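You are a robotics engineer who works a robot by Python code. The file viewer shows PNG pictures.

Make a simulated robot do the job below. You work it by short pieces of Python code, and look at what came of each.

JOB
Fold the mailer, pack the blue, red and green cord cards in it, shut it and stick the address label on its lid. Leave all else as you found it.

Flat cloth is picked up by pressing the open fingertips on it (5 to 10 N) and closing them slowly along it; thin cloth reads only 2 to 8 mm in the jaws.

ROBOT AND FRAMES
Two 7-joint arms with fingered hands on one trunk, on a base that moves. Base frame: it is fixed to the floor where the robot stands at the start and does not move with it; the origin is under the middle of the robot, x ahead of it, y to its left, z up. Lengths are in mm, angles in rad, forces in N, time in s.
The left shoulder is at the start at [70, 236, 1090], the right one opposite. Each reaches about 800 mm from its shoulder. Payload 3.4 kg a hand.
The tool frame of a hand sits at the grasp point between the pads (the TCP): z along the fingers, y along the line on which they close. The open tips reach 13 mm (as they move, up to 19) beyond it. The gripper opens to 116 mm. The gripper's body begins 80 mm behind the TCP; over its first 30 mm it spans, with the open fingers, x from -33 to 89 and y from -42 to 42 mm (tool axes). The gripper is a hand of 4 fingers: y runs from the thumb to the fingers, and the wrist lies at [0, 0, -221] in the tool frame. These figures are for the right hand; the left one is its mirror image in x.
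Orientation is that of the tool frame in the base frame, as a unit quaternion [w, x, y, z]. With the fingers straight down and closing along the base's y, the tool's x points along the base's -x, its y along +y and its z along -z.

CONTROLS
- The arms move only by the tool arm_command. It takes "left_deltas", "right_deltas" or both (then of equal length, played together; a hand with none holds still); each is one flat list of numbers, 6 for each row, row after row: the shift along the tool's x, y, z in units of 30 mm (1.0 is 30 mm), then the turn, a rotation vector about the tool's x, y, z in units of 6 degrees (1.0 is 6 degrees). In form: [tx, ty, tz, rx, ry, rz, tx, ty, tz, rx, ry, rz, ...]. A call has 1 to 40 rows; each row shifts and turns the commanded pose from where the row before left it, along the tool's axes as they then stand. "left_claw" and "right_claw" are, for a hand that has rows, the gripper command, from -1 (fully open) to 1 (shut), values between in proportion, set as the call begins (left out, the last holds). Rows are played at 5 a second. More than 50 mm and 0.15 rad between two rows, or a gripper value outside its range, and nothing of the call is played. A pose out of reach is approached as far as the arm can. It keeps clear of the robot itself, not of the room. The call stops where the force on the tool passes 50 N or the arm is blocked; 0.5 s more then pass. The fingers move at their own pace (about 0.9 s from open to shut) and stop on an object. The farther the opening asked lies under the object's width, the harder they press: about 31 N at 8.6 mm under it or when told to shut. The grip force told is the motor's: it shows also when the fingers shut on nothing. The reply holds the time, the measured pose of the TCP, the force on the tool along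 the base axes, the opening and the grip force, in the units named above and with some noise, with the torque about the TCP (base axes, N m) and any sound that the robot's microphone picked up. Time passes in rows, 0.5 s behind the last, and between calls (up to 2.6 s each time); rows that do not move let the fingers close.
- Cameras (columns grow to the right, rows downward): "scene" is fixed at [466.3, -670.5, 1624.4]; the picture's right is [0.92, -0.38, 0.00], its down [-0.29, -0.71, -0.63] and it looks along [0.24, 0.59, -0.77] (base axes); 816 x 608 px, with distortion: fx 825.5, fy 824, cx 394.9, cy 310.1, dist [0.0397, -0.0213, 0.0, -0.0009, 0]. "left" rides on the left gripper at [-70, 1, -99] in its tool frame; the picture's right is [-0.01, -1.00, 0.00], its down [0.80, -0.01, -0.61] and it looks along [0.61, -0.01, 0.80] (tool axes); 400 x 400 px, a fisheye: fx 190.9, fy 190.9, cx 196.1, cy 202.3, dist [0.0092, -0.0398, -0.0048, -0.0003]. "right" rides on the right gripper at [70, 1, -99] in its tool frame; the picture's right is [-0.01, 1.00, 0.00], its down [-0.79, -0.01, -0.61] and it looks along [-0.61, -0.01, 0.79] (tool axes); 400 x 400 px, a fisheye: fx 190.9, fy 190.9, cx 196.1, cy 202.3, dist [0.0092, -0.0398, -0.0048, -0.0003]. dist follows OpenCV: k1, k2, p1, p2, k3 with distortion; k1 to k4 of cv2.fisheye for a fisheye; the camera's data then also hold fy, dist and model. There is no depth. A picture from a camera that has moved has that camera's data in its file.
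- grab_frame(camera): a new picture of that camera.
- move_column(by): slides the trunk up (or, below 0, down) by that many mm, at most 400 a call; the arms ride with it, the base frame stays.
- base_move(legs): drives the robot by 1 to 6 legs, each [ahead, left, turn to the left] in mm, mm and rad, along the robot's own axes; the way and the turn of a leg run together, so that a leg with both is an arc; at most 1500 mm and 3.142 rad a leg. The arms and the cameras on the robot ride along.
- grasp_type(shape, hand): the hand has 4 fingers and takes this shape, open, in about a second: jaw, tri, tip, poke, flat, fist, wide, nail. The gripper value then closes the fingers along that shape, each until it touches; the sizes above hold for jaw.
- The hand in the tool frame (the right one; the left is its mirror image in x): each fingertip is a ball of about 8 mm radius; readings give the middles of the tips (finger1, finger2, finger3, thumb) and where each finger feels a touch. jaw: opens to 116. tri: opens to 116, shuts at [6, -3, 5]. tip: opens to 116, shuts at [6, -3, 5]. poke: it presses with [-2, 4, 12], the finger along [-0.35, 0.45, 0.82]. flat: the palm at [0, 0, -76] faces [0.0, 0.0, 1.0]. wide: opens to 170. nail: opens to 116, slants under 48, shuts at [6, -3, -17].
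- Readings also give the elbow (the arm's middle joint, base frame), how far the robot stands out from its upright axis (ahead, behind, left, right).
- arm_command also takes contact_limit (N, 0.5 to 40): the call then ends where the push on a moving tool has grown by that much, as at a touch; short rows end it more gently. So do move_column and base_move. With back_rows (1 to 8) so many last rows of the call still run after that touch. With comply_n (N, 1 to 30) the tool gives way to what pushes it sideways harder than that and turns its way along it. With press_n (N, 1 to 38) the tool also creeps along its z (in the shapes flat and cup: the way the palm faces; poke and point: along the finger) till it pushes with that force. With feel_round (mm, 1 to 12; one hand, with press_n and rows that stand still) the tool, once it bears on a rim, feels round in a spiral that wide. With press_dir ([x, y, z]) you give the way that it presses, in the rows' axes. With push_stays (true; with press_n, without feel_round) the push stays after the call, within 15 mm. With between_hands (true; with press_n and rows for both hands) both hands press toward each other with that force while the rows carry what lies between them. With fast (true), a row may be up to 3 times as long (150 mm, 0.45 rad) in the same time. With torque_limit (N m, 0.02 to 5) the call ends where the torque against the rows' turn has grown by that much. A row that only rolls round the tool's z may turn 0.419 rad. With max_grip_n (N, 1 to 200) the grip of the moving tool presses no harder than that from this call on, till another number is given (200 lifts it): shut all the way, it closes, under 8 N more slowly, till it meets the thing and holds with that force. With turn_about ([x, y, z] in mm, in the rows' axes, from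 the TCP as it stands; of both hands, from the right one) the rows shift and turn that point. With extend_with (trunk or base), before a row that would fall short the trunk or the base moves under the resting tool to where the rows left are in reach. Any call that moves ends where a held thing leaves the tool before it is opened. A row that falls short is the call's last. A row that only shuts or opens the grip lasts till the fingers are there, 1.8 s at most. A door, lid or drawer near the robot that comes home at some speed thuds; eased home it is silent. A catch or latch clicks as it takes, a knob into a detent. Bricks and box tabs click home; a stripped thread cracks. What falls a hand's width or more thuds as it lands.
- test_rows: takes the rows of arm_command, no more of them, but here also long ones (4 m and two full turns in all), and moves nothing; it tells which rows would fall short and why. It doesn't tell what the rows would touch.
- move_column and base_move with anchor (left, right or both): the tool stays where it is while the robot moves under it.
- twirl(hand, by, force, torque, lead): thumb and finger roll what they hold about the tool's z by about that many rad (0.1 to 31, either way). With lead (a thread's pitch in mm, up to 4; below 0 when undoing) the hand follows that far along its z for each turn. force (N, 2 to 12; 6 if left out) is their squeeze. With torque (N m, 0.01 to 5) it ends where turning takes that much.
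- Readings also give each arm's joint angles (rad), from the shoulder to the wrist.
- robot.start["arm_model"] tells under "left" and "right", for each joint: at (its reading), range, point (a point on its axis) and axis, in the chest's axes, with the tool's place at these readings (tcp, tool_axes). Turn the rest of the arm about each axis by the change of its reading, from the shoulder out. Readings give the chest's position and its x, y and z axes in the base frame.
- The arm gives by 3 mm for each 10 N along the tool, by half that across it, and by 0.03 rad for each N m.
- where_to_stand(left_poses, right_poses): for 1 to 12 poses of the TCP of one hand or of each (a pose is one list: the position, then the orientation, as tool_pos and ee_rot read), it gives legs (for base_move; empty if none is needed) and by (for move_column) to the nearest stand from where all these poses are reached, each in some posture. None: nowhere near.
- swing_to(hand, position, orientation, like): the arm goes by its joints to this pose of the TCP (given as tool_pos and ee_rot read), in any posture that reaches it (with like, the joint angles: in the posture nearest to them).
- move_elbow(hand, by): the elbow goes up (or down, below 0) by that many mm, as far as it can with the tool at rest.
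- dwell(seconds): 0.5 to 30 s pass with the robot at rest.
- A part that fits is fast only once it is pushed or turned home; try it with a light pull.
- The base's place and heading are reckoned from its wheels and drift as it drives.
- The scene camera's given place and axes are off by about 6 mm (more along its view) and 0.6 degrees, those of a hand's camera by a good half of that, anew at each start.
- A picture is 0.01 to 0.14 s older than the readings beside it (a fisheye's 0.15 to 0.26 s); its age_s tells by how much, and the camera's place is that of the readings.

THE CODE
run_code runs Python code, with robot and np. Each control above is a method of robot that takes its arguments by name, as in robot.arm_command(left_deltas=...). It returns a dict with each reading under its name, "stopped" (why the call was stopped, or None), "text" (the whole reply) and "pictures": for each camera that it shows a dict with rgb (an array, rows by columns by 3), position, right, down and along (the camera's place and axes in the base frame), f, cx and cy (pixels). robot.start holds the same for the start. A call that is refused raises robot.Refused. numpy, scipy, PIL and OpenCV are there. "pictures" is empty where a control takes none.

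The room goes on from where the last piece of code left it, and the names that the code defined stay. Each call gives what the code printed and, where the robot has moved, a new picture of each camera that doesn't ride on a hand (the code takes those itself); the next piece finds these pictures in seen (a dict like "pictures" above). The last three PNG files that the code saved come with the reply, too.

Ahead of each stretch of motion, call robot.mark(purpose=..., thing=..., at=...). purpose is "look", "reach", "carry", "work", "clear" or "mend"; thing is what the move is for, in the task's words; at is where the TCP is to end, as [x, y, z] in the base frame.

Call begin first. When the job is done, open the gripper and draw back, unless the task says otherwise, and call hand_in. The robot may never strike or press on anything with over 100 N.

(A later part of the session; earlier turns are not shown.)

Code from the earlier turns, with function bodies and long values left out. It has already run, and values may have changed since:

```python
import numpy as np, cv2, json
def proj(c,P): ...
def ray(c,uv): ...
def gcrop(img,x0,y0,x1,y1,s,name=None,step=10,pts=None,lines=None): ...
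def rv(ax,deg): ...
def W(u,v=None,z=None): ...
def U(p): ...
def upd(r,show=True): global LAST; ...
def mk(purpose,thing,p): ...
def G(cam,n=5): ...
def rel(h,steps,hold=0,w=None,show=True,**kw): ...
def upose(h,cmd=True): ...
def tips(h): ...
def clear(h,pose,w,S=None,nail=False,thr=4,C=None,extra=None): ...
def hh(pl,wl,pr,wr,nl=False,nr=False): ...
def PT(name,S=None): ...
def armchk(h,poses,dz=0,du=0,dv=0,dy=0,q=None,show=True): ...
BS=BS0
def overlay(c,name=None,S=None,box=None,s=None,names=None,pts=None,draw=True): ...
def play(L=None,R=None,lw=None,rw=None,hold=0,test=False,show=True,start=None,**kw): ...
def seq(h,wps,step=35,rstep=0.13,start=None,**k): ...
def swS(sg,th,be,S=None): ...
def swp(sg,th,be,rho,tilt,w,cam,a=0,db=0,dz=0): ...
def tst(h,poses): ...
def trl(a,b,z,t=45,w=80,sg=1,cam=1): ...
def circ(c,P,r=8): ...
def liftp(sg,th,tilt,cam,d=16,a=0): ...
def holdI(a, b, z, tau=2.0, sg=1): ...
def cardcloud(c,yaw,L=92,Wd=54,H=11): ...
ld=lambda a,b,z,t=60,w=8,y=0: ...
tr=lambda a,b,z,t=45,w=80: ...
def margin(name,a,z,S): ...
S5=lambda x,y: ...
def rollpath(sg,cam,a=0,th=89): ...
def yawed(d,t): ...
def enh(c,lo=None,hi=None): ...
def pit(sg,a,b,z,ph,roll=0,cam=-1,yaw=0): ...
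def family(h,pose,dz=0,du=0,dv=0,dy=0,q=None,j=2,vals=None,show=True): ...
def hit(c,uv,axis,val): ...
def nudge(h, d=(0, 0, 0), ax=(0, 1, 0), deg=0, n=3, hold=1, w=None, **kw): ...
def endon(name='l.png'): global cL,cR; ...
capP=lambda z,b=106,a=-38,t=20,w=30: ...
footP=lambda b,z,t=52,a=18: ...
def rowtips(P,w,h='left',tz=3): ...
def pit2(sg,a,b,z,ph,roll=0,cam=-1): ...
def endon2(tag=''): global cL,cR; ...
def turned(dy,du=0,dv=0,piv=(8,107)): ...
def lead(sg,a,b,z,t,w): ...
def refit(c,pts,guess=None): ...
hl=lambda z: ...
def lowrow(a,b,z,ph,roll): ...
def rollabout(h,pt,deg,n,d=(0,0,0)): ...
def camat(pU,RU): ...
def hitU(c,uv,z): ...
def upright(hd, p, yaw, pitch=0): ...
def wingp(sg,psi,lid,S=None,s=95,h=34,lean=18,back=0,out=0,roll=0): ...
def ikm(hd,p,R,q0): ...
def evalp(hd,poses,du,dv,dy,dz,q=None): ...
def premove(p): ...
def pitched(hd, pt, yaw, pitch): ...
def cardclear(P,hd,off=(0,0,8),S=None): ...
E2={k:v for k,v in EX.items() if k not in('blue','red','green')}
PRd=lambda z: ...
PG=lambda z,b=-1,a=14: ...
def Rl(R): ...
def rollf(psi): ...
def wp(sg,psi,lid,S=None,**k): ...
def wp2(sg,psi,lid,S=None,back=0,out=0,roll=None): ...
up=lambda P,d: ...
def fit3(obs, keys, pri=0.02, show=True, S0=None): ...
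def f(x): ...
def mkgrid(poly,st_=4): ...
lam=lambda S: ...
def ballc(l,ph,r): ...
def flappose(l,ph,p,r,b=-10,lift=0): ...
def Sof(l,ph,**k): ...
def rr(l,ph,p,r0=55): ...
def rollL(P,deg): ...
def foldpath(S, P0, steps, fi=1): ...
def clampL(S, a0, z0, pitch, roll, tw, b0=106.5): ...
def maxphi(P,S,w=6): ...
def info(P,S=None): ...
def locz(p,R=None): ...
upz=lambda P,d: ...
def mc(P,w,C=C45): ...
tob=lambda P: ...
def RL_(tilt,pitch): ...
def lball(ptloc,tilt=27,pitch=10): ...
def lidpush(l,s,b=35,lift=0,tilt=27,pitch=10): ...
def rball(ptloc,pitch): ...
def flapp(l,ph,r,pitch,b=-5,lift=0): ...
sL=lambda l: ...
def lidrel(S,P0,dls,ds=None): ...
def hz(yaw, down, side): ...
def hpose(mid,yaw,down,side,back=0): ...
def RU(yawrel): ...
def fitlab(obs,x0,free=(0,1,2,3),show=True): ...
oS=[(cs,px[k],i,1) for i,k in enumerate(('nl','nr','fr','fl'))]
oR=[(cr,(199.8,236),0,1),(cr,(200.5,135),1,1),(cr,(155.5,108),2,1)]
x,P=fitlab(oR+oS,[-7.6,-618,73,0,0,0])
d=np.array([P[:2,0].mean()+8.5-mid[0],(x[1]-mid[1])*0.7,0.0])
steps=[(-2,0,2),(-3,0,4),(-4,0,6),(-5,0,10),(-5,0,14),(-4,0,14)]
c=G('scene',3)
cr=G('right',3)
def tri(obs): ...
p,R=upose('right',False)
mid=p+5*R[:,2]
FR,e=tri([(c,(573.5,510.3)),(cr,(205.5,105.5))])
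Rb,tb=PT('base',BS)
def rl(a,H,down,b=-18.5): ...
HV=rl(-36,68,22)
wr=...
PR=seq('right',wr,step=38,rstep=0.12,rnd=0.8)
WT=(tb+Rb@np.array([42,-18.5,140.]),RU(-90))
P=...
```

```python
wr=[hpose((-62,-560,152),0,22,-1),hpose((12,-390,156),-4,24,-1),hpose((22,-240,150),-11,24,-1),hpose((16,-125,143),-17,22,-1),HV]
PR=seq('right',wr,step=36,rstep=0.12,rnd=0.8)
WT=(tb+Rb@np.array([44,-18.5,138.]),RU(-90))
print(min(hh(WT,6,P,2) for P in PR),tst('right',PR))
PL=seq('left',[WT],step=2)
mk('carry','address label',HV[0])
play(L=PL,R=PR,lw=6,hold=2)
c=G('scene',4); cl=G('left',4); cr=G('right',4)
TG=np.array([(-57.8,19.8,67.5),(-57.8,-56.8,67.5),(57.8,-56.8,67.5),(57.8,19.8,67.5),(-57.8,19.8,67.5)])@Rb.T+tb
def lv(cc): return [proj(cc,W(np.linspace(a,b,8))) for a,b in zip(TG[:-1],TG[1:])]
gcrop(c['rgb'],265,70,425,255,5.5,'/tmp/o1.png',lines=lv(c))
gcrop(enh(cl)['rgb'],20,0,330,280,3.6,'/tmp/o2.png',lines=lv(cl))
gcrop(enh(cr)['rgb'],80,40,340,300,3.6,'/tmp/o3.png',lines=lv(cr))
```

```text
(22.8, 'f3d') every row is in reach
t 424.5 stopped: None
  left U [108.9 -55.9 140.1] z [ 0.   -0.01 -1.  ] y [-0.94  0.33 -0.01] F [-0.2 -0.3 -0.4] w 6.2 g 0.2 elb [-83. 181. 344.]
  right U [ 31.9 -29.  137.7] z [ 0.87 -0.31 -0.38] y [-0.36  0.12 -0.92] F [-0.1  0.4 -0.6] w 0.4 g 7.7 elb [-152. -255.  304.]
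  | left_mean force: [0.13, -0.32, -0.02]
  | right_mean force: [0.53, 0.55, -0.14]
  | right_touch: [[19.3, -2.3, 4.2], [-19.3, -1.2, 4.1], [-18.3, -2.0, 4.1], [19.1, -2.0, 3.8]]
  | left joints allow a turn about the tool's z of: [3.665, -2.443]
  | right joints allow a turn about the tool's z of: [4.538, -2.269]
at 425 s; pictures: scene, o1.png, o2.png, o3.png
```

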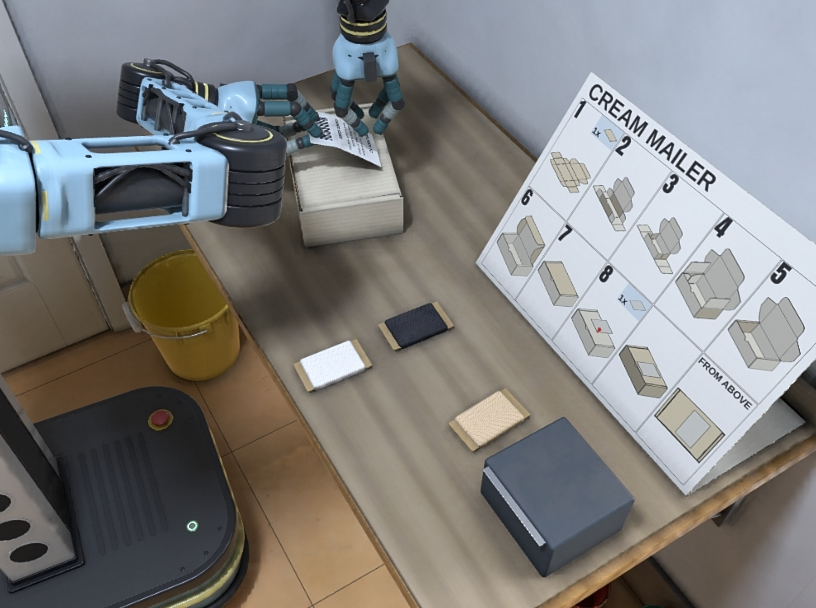

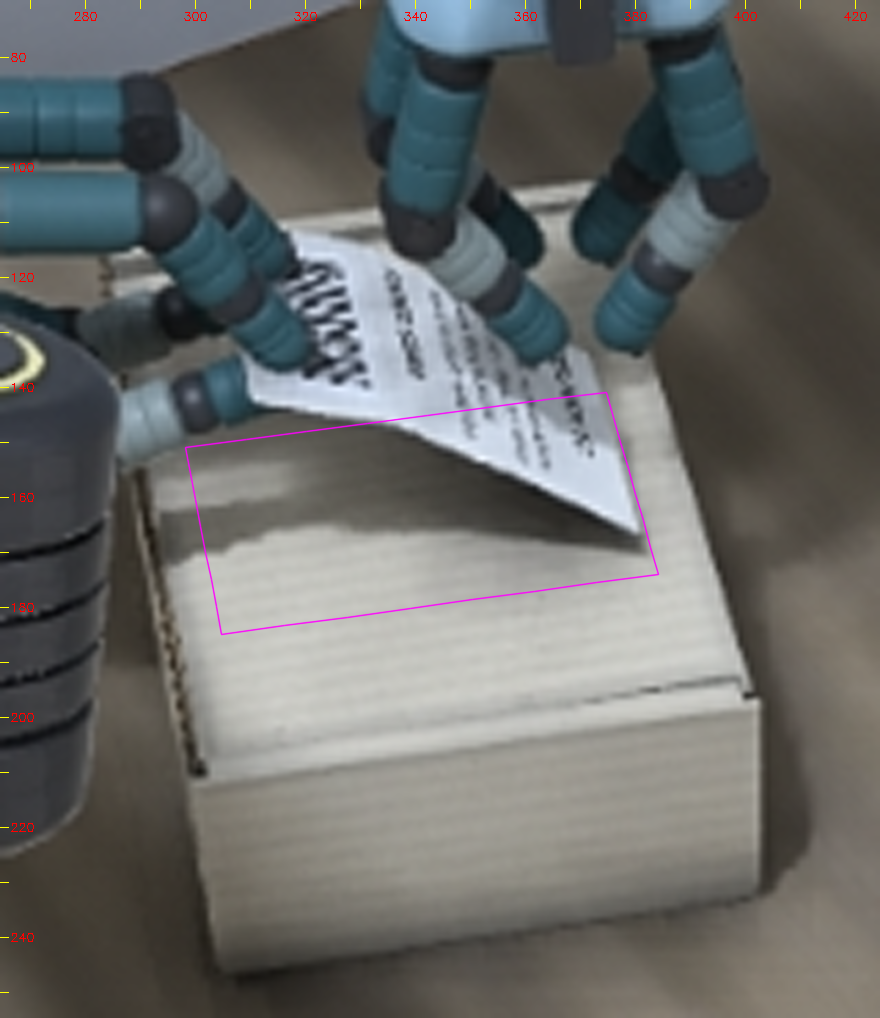

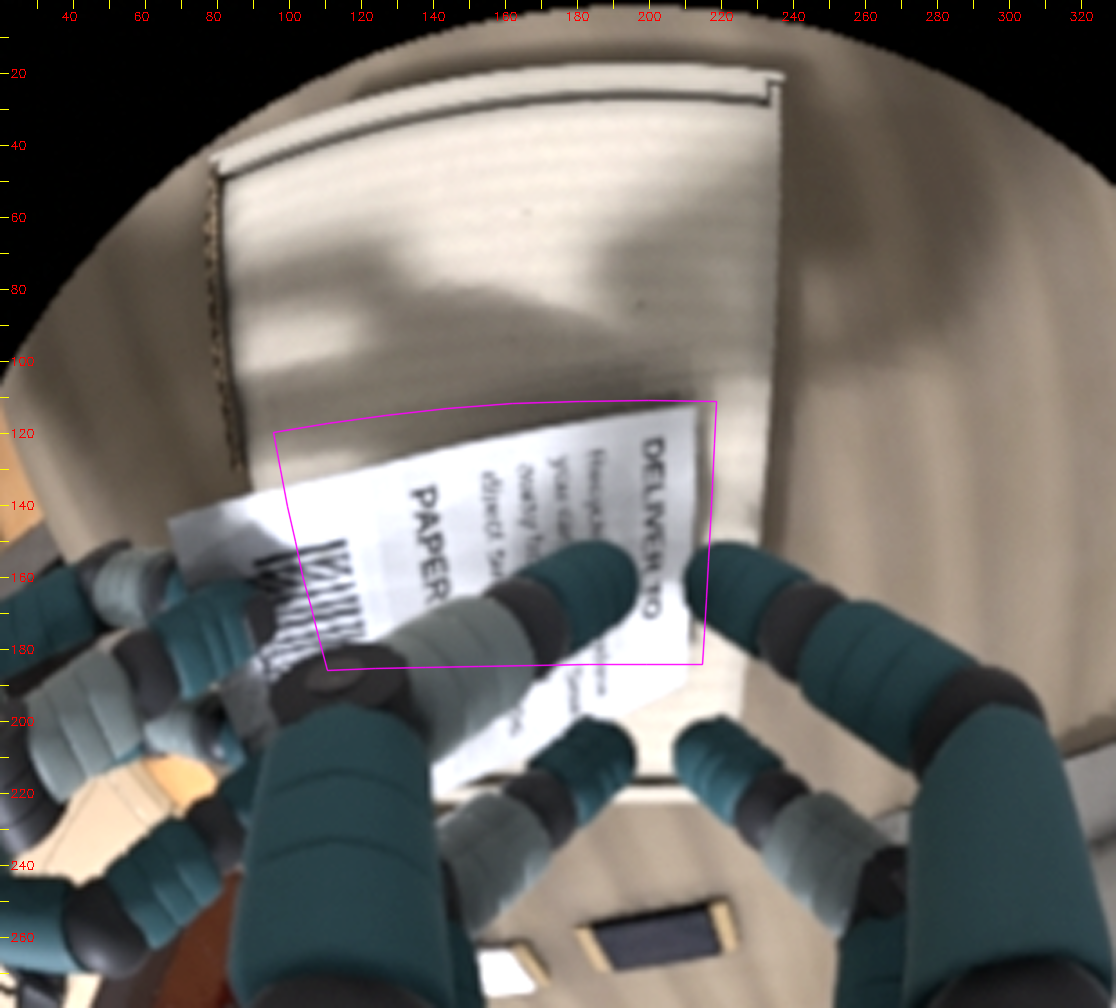

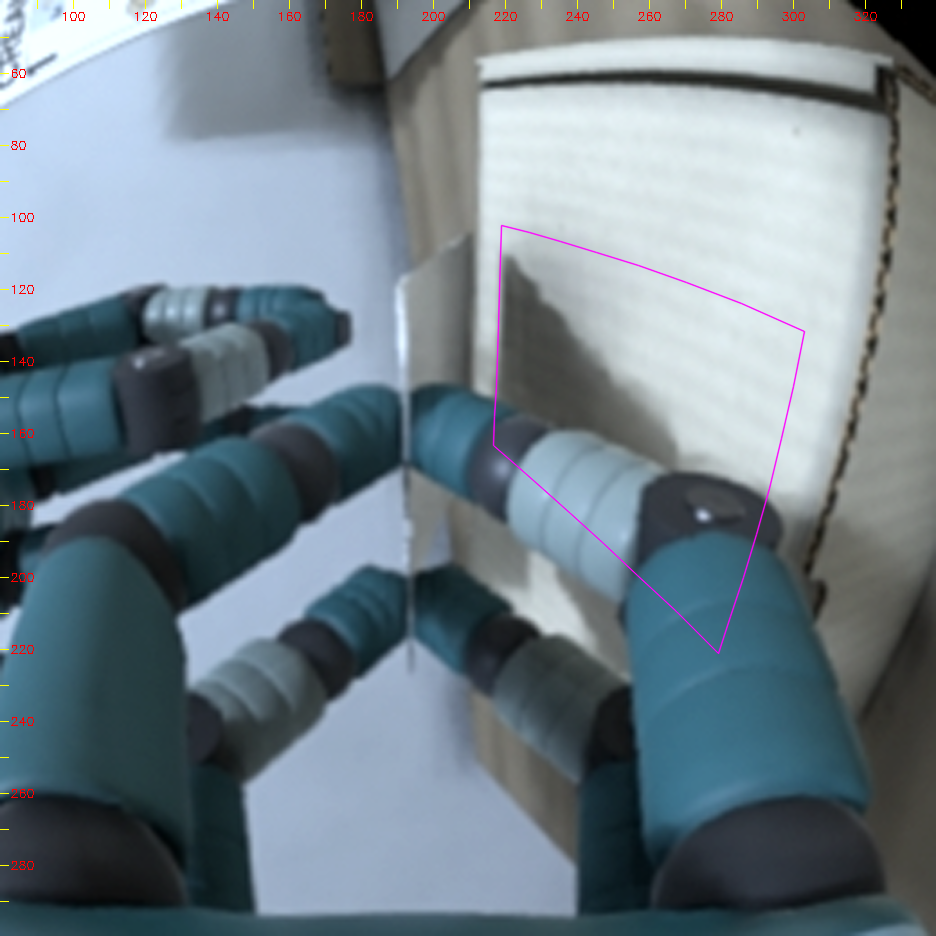

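```python
obs=[(c,(304.5,246.5),'base',(-74,-111.7,0)),(c,(402.8,232),'base',(74,-111.7,0)),(c,(402.8,196.7),'base',(73.9,-111.7,68.5)),(c,(298.7,211.7),'base',(-73.9,-111.7,68.5)),
 (cl,(237.3,20.5),'base',(73.9,111.7,68.5)),(cl,(77,44),'base',(-73.9,111.7,68.5)),(cr,(212,56),'base',(73.9,-111.7,68.5)),(cr,(328,57.5),'base',(-73.9,-111.7,68.5))]
S1=fit3(obs,['u','v','yaw','z']); BS.update(S1); Q=rv((0,0,1),BS['yaw']); Rb,tb=PT('base',BS)
X,e=tri([(c,(381,167)),(cl,(210.5,189)),(cr,(211,104.5))]); FRc=tob(X)[0]; print('far right',FRc.round(1),e)
print('far left',tob(hitU(cl,(212.5,112),X[2])).round(1))
p,R=upose('right',False); mid=p+5*R[:,2]; print('mid',tob(mid).round(1))
print('near right',tob(hitU(c,(310,142.5),mid[2]+4)).round(1),'near left',tob(hitU(cl,(66,144),mid[2]+4)).round(1))
print('right tips',tob(tips('right')).round(1).tolist()); print('left tips',tob(tips('left')).round(1).tolist())
print('lid corners by right cam / scene', tri([(c,(301.5,206.5)),(cr,(325.5,69.5))]))
```

```text
{'u': 74.3, 'v': -25.5, 'yaw': -19.0, 'z': 1.0} [1.9 0.6 0.7 1.  0.9 0.5 1.  0.8]
far right [ 53.  -54.8  79.5] [0.6, 0.5, 0.1]
far left [[51.8 21.3 79.5]]
mid [[-34.3 -17.2 134.8]]
near right [[-43.5 -52.9 138.8]] near left [[-43.3  22.  138.8]]
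right tips [[-36.8, -36.5, 131.5], [-36.4, 1.2, 131.1], [-31.7, 2.3, 142.9], [-31.9, -36.4, 142.9]]
left tips [[31.9, 1.7, 134.3], [31.2, -37.3, 134.7], [53.2, -36.0, 134.5], [54.2, 1.8, 133.7]]
lid corners by right cam / scene (array([-24.3391195 , -98.6827828 ,  68.93188939]), [1.3, 1.3])
at 425 s; pictures: none, as the robot has not moved
```

```python
def rl2(a,z,down,b=-19.0): return hpose(tb+Rb@np.array([a,b,z]),BS['yaw']+0.3,down,-1)
tab=[(-32,132,22),(-29.8,127,22),(-30.5,122,22),(-34.5,116,23),(-38,109,24.5),(-40.5,102,26.5),(-41.6,96,29),(-41.8,93.5,30)]
PR=[rl2(*t) for t in tab]
pL=upose('left',False); LD=(tb+Rb@np.array([41,-18.5,97.]),RU(-90))
PL=[pL]*3+[(pL[0]+(LD[0]-pL[0])*t,LD[1]) for t in(0.1,0.35,0.62,0.87,1)]
print([hh(a_,6,b_,2)[0] for a_,b_ in zip(PL,PR)],clear('right',PR[-1],2,BS,thr=8)[:2],tst('right',PR))
mk('carry','address label',PR[-1][0])
play(L=PL,R=PR,hold=2)
c=G('scene',4); cl=G('left',4); cr=G('right',4)
TG=np.array([(-57.8,19.8,68.5),(-57.8,-56.8,68.5),(57.8,-56.8,68.5),(57.8,19.8,68.5),(-57.8,19.8,68.5)])@Rb.T+tb
gcrop(c['rgb'],265,70,425,255,5.5,'/tmp/o1.png',lines=lv(c))
gcrop(enh(cl)['rgb'],20,0,330,280,3.6,'/tmp/o2.png',lines=lv(cl))
gcrop(enh(cr)['rgb'],80,40,340,300,3.6,'/tmp/o3.png',lines=lv(cr))
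print('right tips',tob(tips('right')).round(1).tolist()); print('left tips',tob(tips('left')).round(1).tolist())
```

```text
[25.9, 25.8, 28.9, 33.0, 33.4, 32.6, 30.7, 29.5] [(5.3, 'T', 'f1m'), (5.4, 'T', 'f2m')] every row is in reach
t 426.8 stopped: None
  left U [108.7 -55.9  98.8] z [ 0.  0. -1.] y [-0.95  0.32 -0.  ] F [-0.2  0.1 -0.4] w 6.2 g 0.1 elb [-91. 177. 325.]
  right U [ 21.3 -28.6  95.7] z [ 0.82 -0.28 -0.5 ] y [-0.47  0.16 -0.87] F [-0.5  0.7 -0.4] w 0.4 g 8.1 elb [-158. -260.  285.]
  | left_mean force: [-0.08, 0.04, 0.03]
  | right_mean force: [-0.06, 0.0, 0.26]
  | right_touch: [[18.7, -1.9, 4.1], [-19.4, -1.6, 3.7], [-19.1, -2.0, 4.5], [19.3, -2.3, 3.9]]
  | left joints allow a turn about the tool's z of: [3.665, -2.443]
  | right joints allow a turn about the tool's z of: [4.363, -2.269]
right tips [[-47.6, -39.5, 89.1], [-47.5, -1.8, 89.0], [-41.3, -0.7, 100.1], [-41.2, -39.4, 99.8]]
left tips [[31.5, 1.6, 93.2], [31.1, -37.4, 93.3], [53.1, -36.0, 92.9], [53.8, 1.8, 92.5]]
at 427 s; pictures: scene, o1.png, o2.png, o3.png
```

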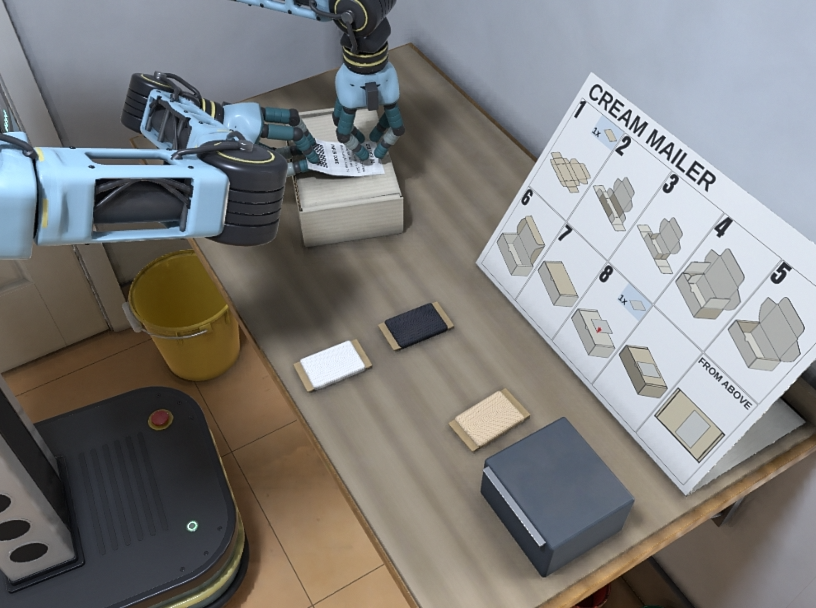

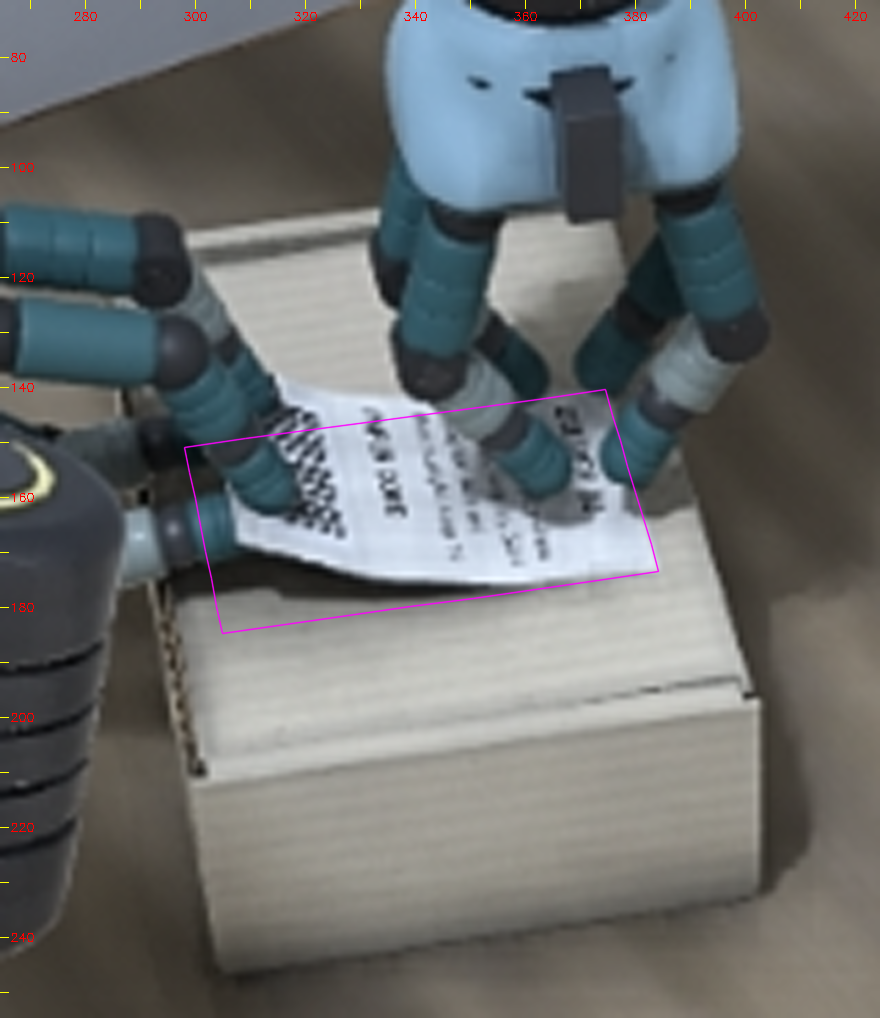

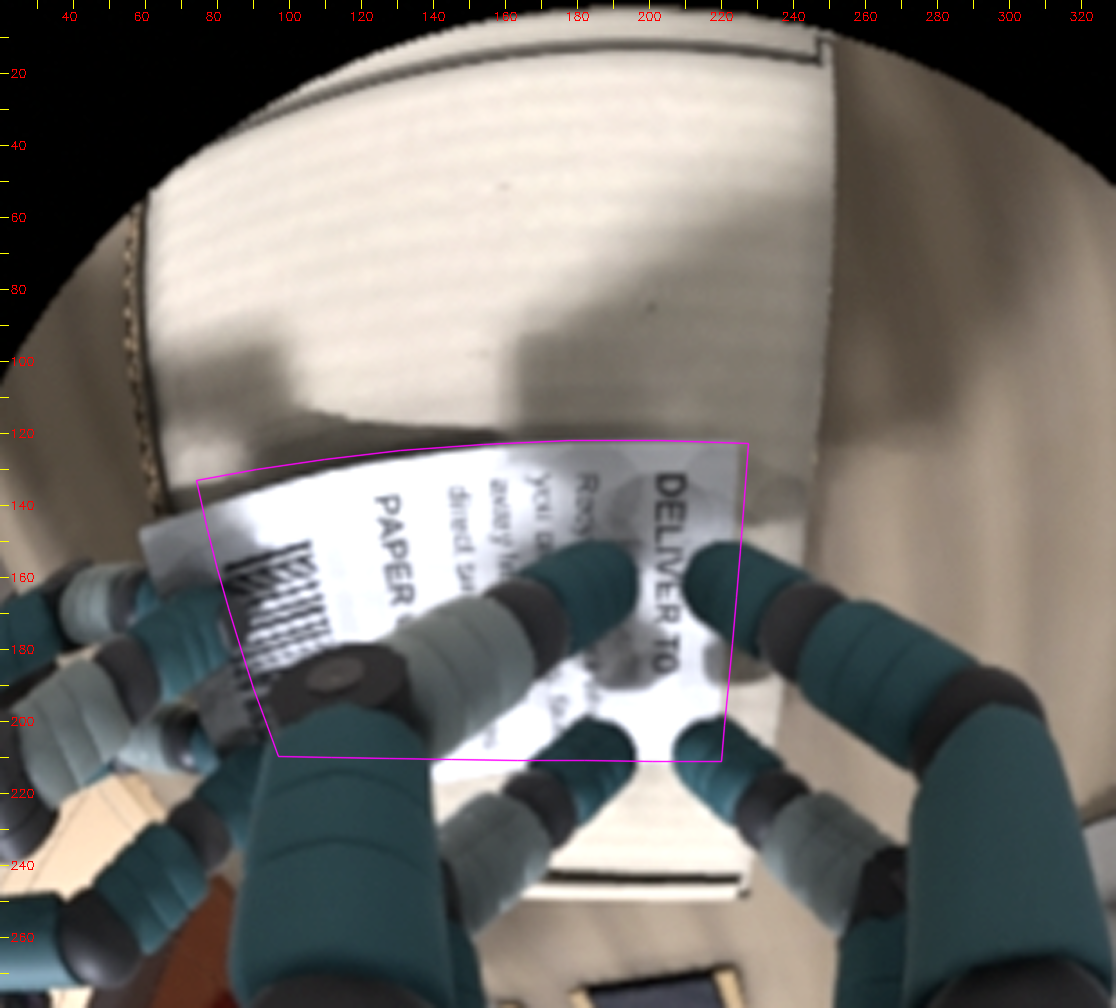

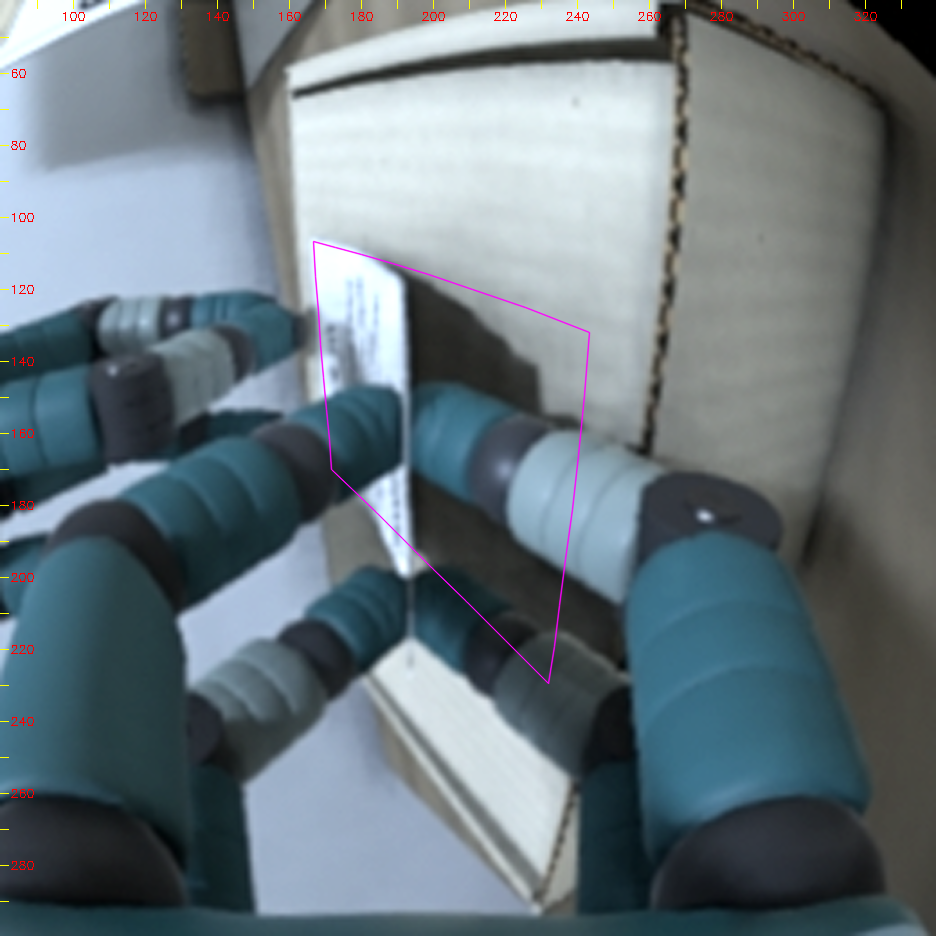

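```python
steps=[Q@np.array(s,float) for s in[(-2.5,0,-5),(-1.5,0,-4)]]
mk('work','address label',tb+Rb@np.array([38,-18.5,80.]))
rel('left',steps,hold=6,press_n=10,push_stays=True)
c=G('scene',4); cl=G('left',4); cr=G('right',4)
gcrop(c['rgb'],265,70,425,255,5.5,'/tmp/o1.png',lines=lv(c))
gcrop(enh(cl)['rgb'],20,0,330,280,3.6,'/tmp/o2.png',lines=lv(cl))
print('right tips',tob(tips('right')).round(1).tolist()); print('left tips',tob(tips('left')).round(1).tolist())
```

```text
t 428.7 stopped: None
  left U [104.2 -54.6  84.5] z [ 0.  0. -1.] y [-0.95  0.32 -0.  ] F [ 0.5  0.8 10. ] w 5.8 g 0.0 elb [-92. 180. 319.]
  right U [ 21.2 -28.6  95.8] z [ 0.82 -0.28 -0.5 ] y [-0.47  0.16 -0.87] F [ 1.5 -0.4  0.3] w 0.4 g 7.7 elb [-158. -260.  285.]
  | left_mean force: [1.19, 0.86, 10.51]
  | left_still pressing with: 10
  | left_touch: [[-18.1, 11.8, 14.5], [18.8, 11.0, 14.5], [19.6, -12.2, 14.3], -]
  | right_mean force: [0.99, 0.14, -0.47]
  | right_touch: [[18.9, -2.1, 4.6], [-18.6, -2.8, 4.1], [-18.6, -2.7, 3.6], [18.6, -1.7, 3.8]]
  | left joints allow a turn about the tool's z of: [3.665, -2.443]
right tips [[-47.7, -39.5, 89.2], [-47.6, -1.8, 89.1], [-41.4, -0.7, 100.2], [-41.3, -39.4, 99.9]]
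left tips [[27.4, 1.3, 77.6], [28.4, -36.9, 77.9], [48.6, -36.2, 78.7], [49.1, 1.6, 78.2]]
at 429 s; pictures: scene, o1.png, o2.png
```

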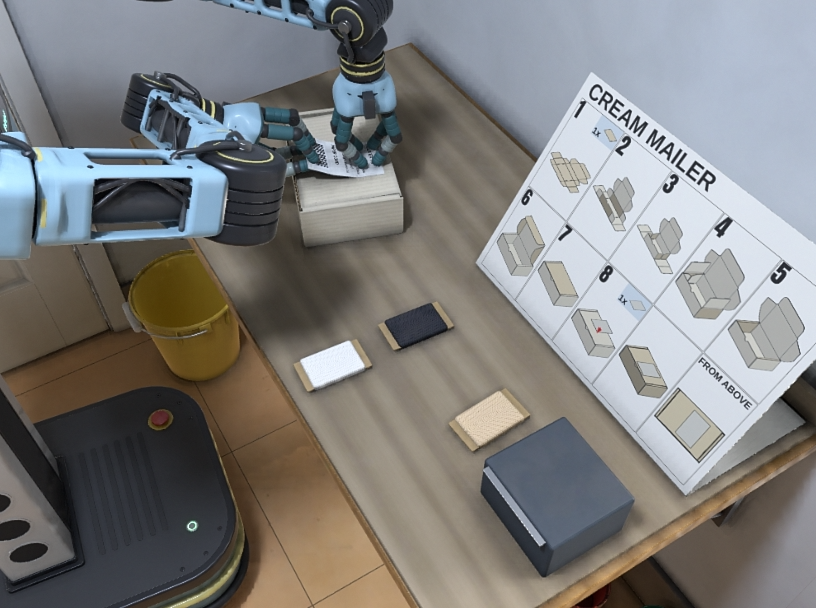

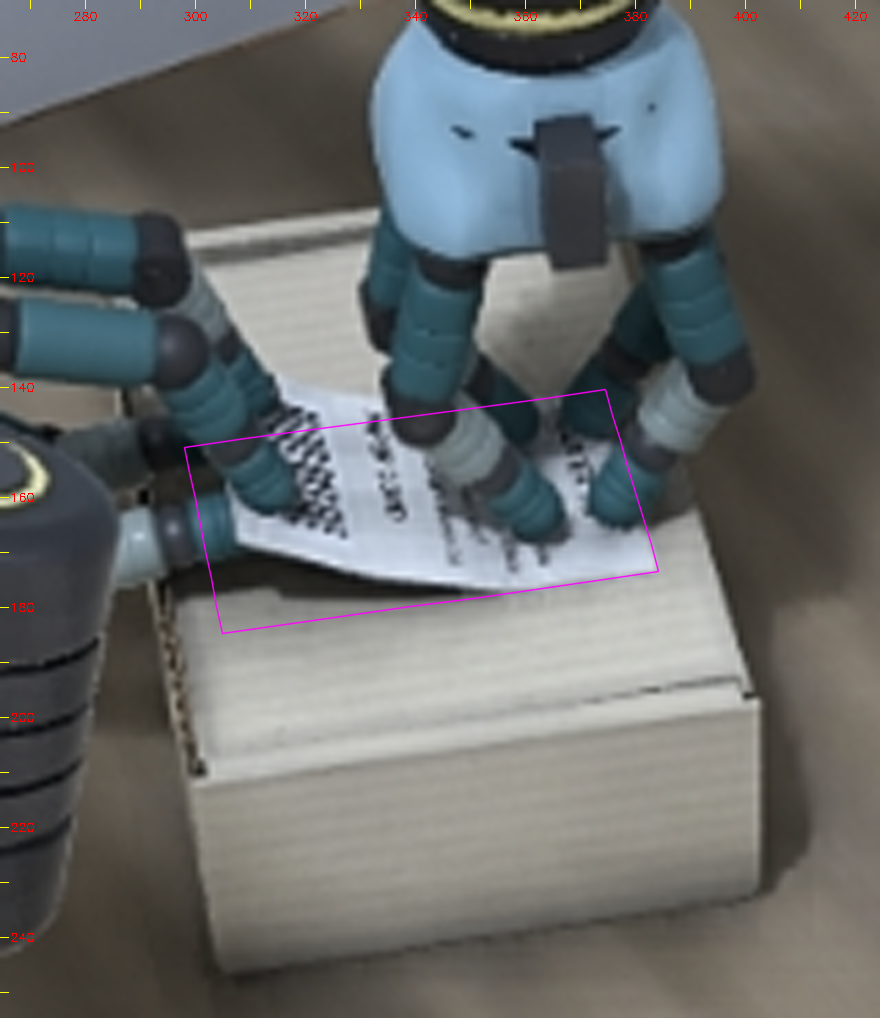

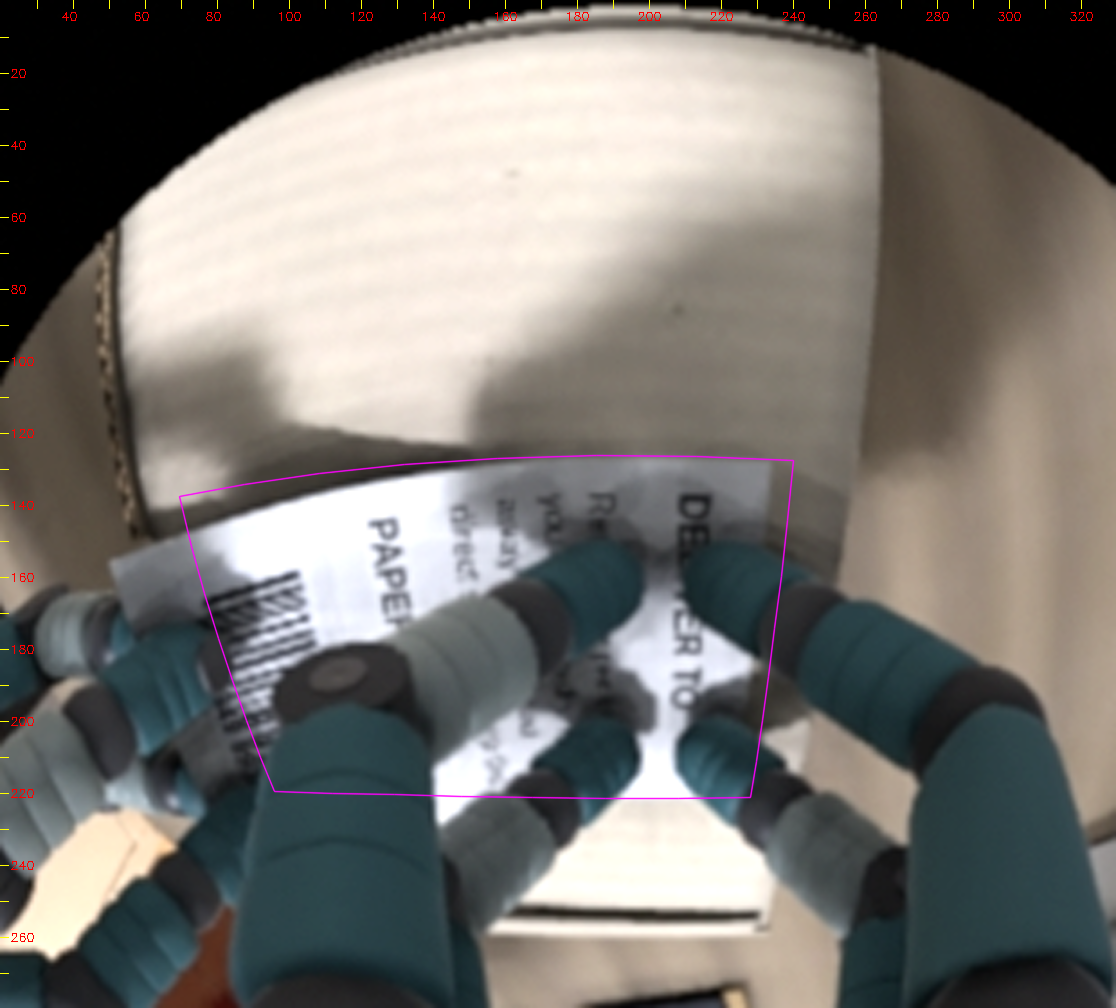

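```python
p,R=upose('right',False)
PR=[(p+np.array([0,0,2.]),R),(p+np.array([0,0,4.]),R),(p+np.array([0,0,4.]),R)]+[(p+np.array([0,0,4.])-R[:,2]*d,R) for d in(6,16,30,44,52)]
for P in PR: print(clear('right',P,14,BS,thr=8)[:1],end=' ')
print(tst('right',PR))
mk('clear','address label',PR[-1][0])
play(R=PR,rw=14,start={'right':(p,R)},hold=1)
c=G('scene',4); cl=G('left',4); cr=G('right',4)
gcrop(c['rgb'],265,70,425,255,5.5,'/tmp/o1.png',lines=lv(c))
gcrop(enh(cl)['rgb'],20,0,330,280,3.6,'/tmp/o2.png',lines=lv(cl))
gcrop(enh(cr)['rgb'],80,40,340,300,3.6,'/tmp/o3.png',lines=lv(cr))
```

```text
[(3.2, 'F', 'f1m')] [(5.0, 'T', 'f1m')] [(5.0, 'T', 'f1m')] [] [] [] [] [] every row is in reach
t 432.0 stopped: None
  left U [102.9 -56.2  83.4] z [-0.    0.01 -1.  ] y [-0.95  0.32  0.  ] F [-1.1  0.7 10.7] w 5.7 g 0.1 elb [-94. 173. 318.]
  right U [-21.9 -14.2 123.7] z [ 0.82 -0.28 -0.5 ] y [-0.47  0.16 -0.87] F [1.6 0.6 0.2] w 13.1 g 0.1 elb [-156. -248.  284.]
  | left_still pressing with: 10
  | left_touch: [[-18.7, 11.4, 12.9], [19.4, 10.5, 13.2], -, -]
  | right_touch: [[25.9, 12.5, 5.7], -, -, -]
  | right joints allow a turn about the tool's z of: [4.189, -2.443]
at 432 s; pictures: scene, o1.png, o2.png, o3.png
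```

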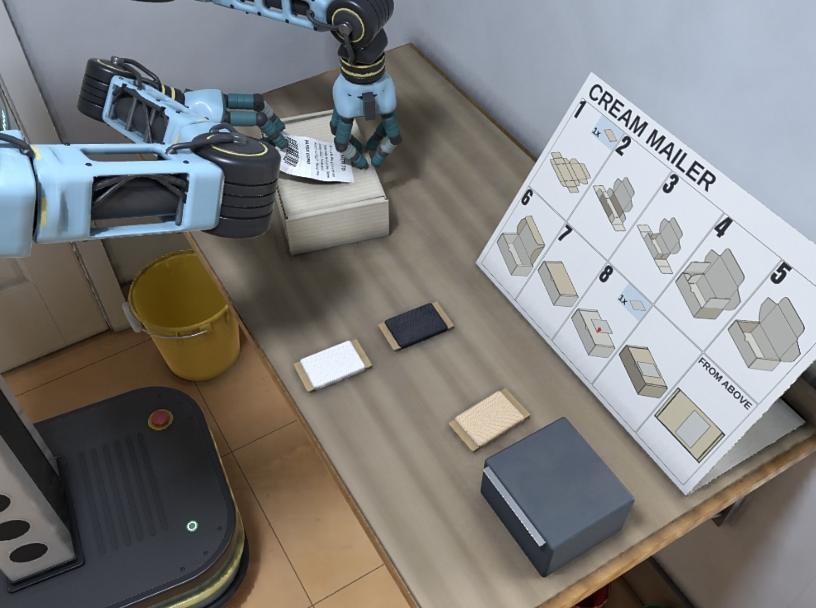

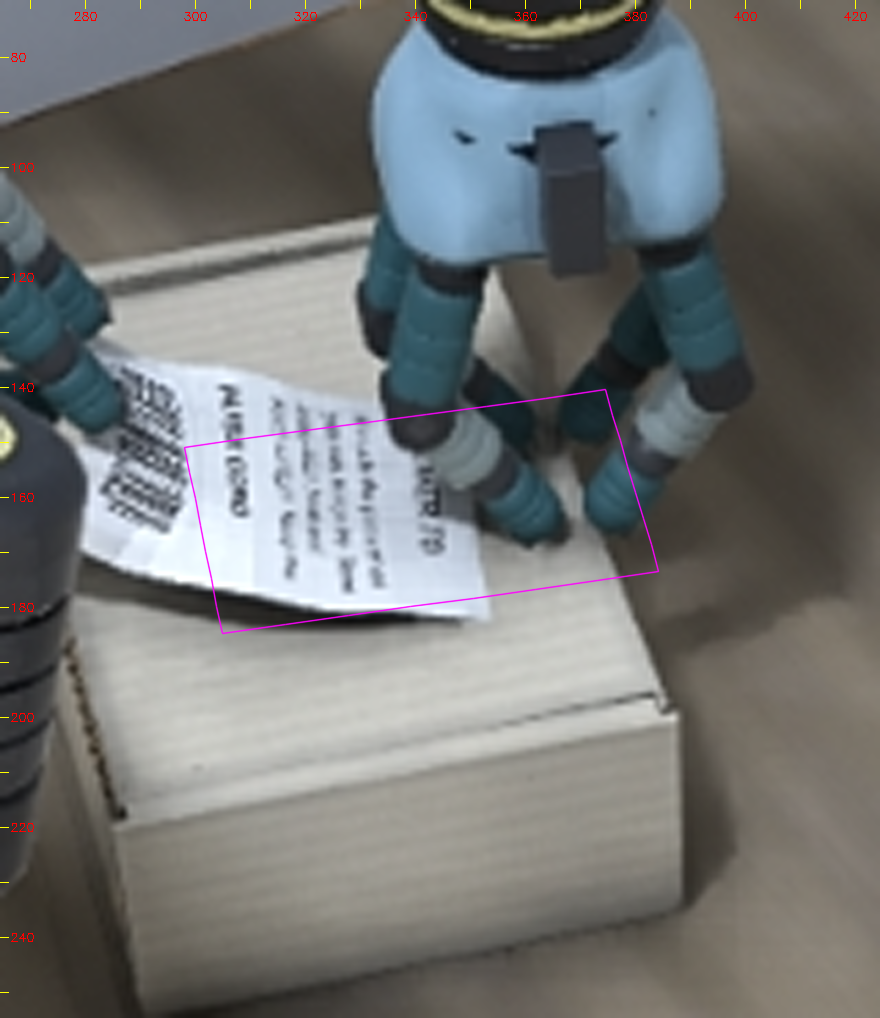

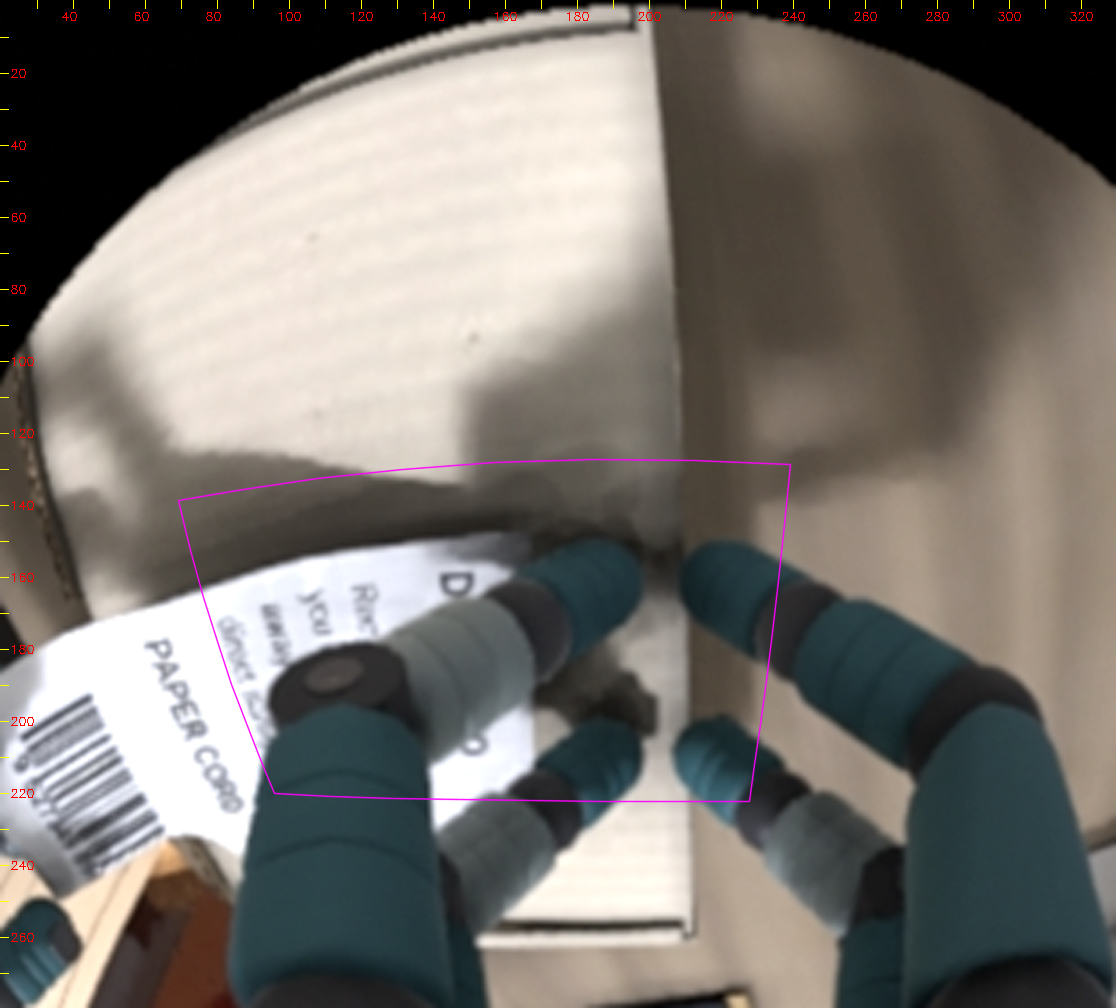

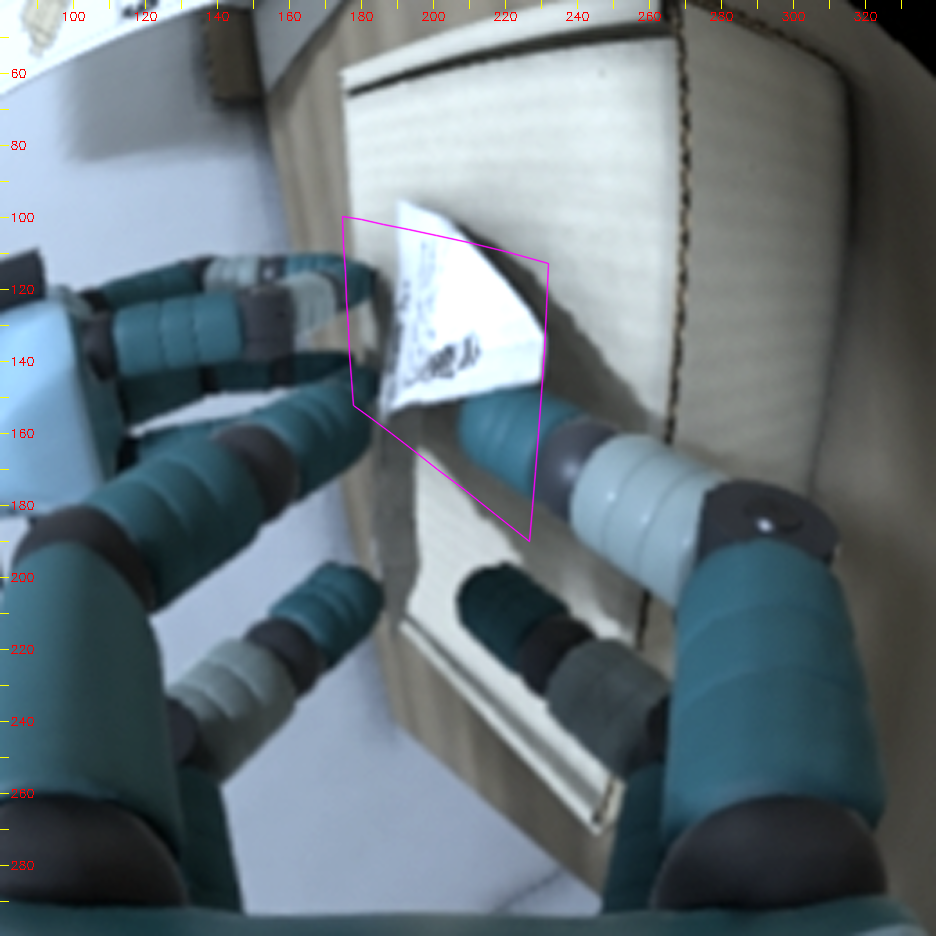

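```python
r=upd(robot.dwell(seconds=1.0),show=False); print(r['text'])
c=G('scene',6); cl=G('left',6); cr=G('right',6)
gcrop(c['rgb'],240,95,400,215,8,'/tmp/o1.png')
gcrop(enh(cl)['rgb'],0,130,200,300,6,'/tmp/o2.png')
gcrop(enh(cr)['rgb'],150,85,280,235,7.5,'/tmp/o3.png')
```

```text
time_s: 433.0
left_tool_pos: [786.9, 227.7, 848.4]
left_ee_rot: [0.002, -0.635, 0.772, 0.002]
left_wrist_force: [-1.3, -0.8, 8.8]
left_mean force: [-1.12, 0.2, 11.09]
left_still pressing with: 10
left_torque: [0.1, 0.07, 0.04]
left_width: 4.8
left_finger_force: 0.0
left_shape: jaw
left_fingertips: [[-19.8, 11.3, 5.0], [19.2, 10.9, 5.0], [18.4, -10.7, 4.8], [-19.4, -11.4, 5.4]]
left_touch: [[-17.2, 12.4, 13.9], [20.1, 12.3, 13.9], -, -]
left_joint angles: [1.264, 0.086, -1.333, 0.974, -1.948, 1.569, 0.641]
left_elbow: [561.3, 435.0, 1082.8]
right_tool_pos: [657.2, 252.1, 887.0]
right_ee_rot: [0.319, -0.549, 0.669, -0.386]
right_wrist_force: [1.1, 1.5, -0.3]
right_mean force: [0.01, 0.07, 0.08]
right_torque: [0.01, -0.03, -0.01]
right_width: 13.1
right_finger_force: 0.1
right_shape: jaw
right_fingertips: [[19.4, 15.2, 5.4], [-19.1, 14.7, 3.3], [-19.4, -15.0, 5.3], [18.9, -14.9, 4.9]]
right_touch: [[26.1, 13.2, 5.8], -, -, -]
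right_joint angles: [1.183, -0.031, -1.833, 1.824, 0.208, -1.988, -1.14]
right_elbow: [556.0, 2.4, 1047.4]
trunk travel left (down, up): [-666.0, 274.0]
robot x, y, heading: [232.8, 196.9, 0.016]
stands out: [612.0, 263.0, 305.0, 293.0]
chest position: [233.8, 196.5, 1159.1]
chest axes: [[0.9998, 0.0188, -0.0015], [-0.0188, 0.9998, -0.0001], [0.0015, 0.0002, 1.0]]
at 433 s; pictures: scene, o1.png, o2.png, o3.png
```

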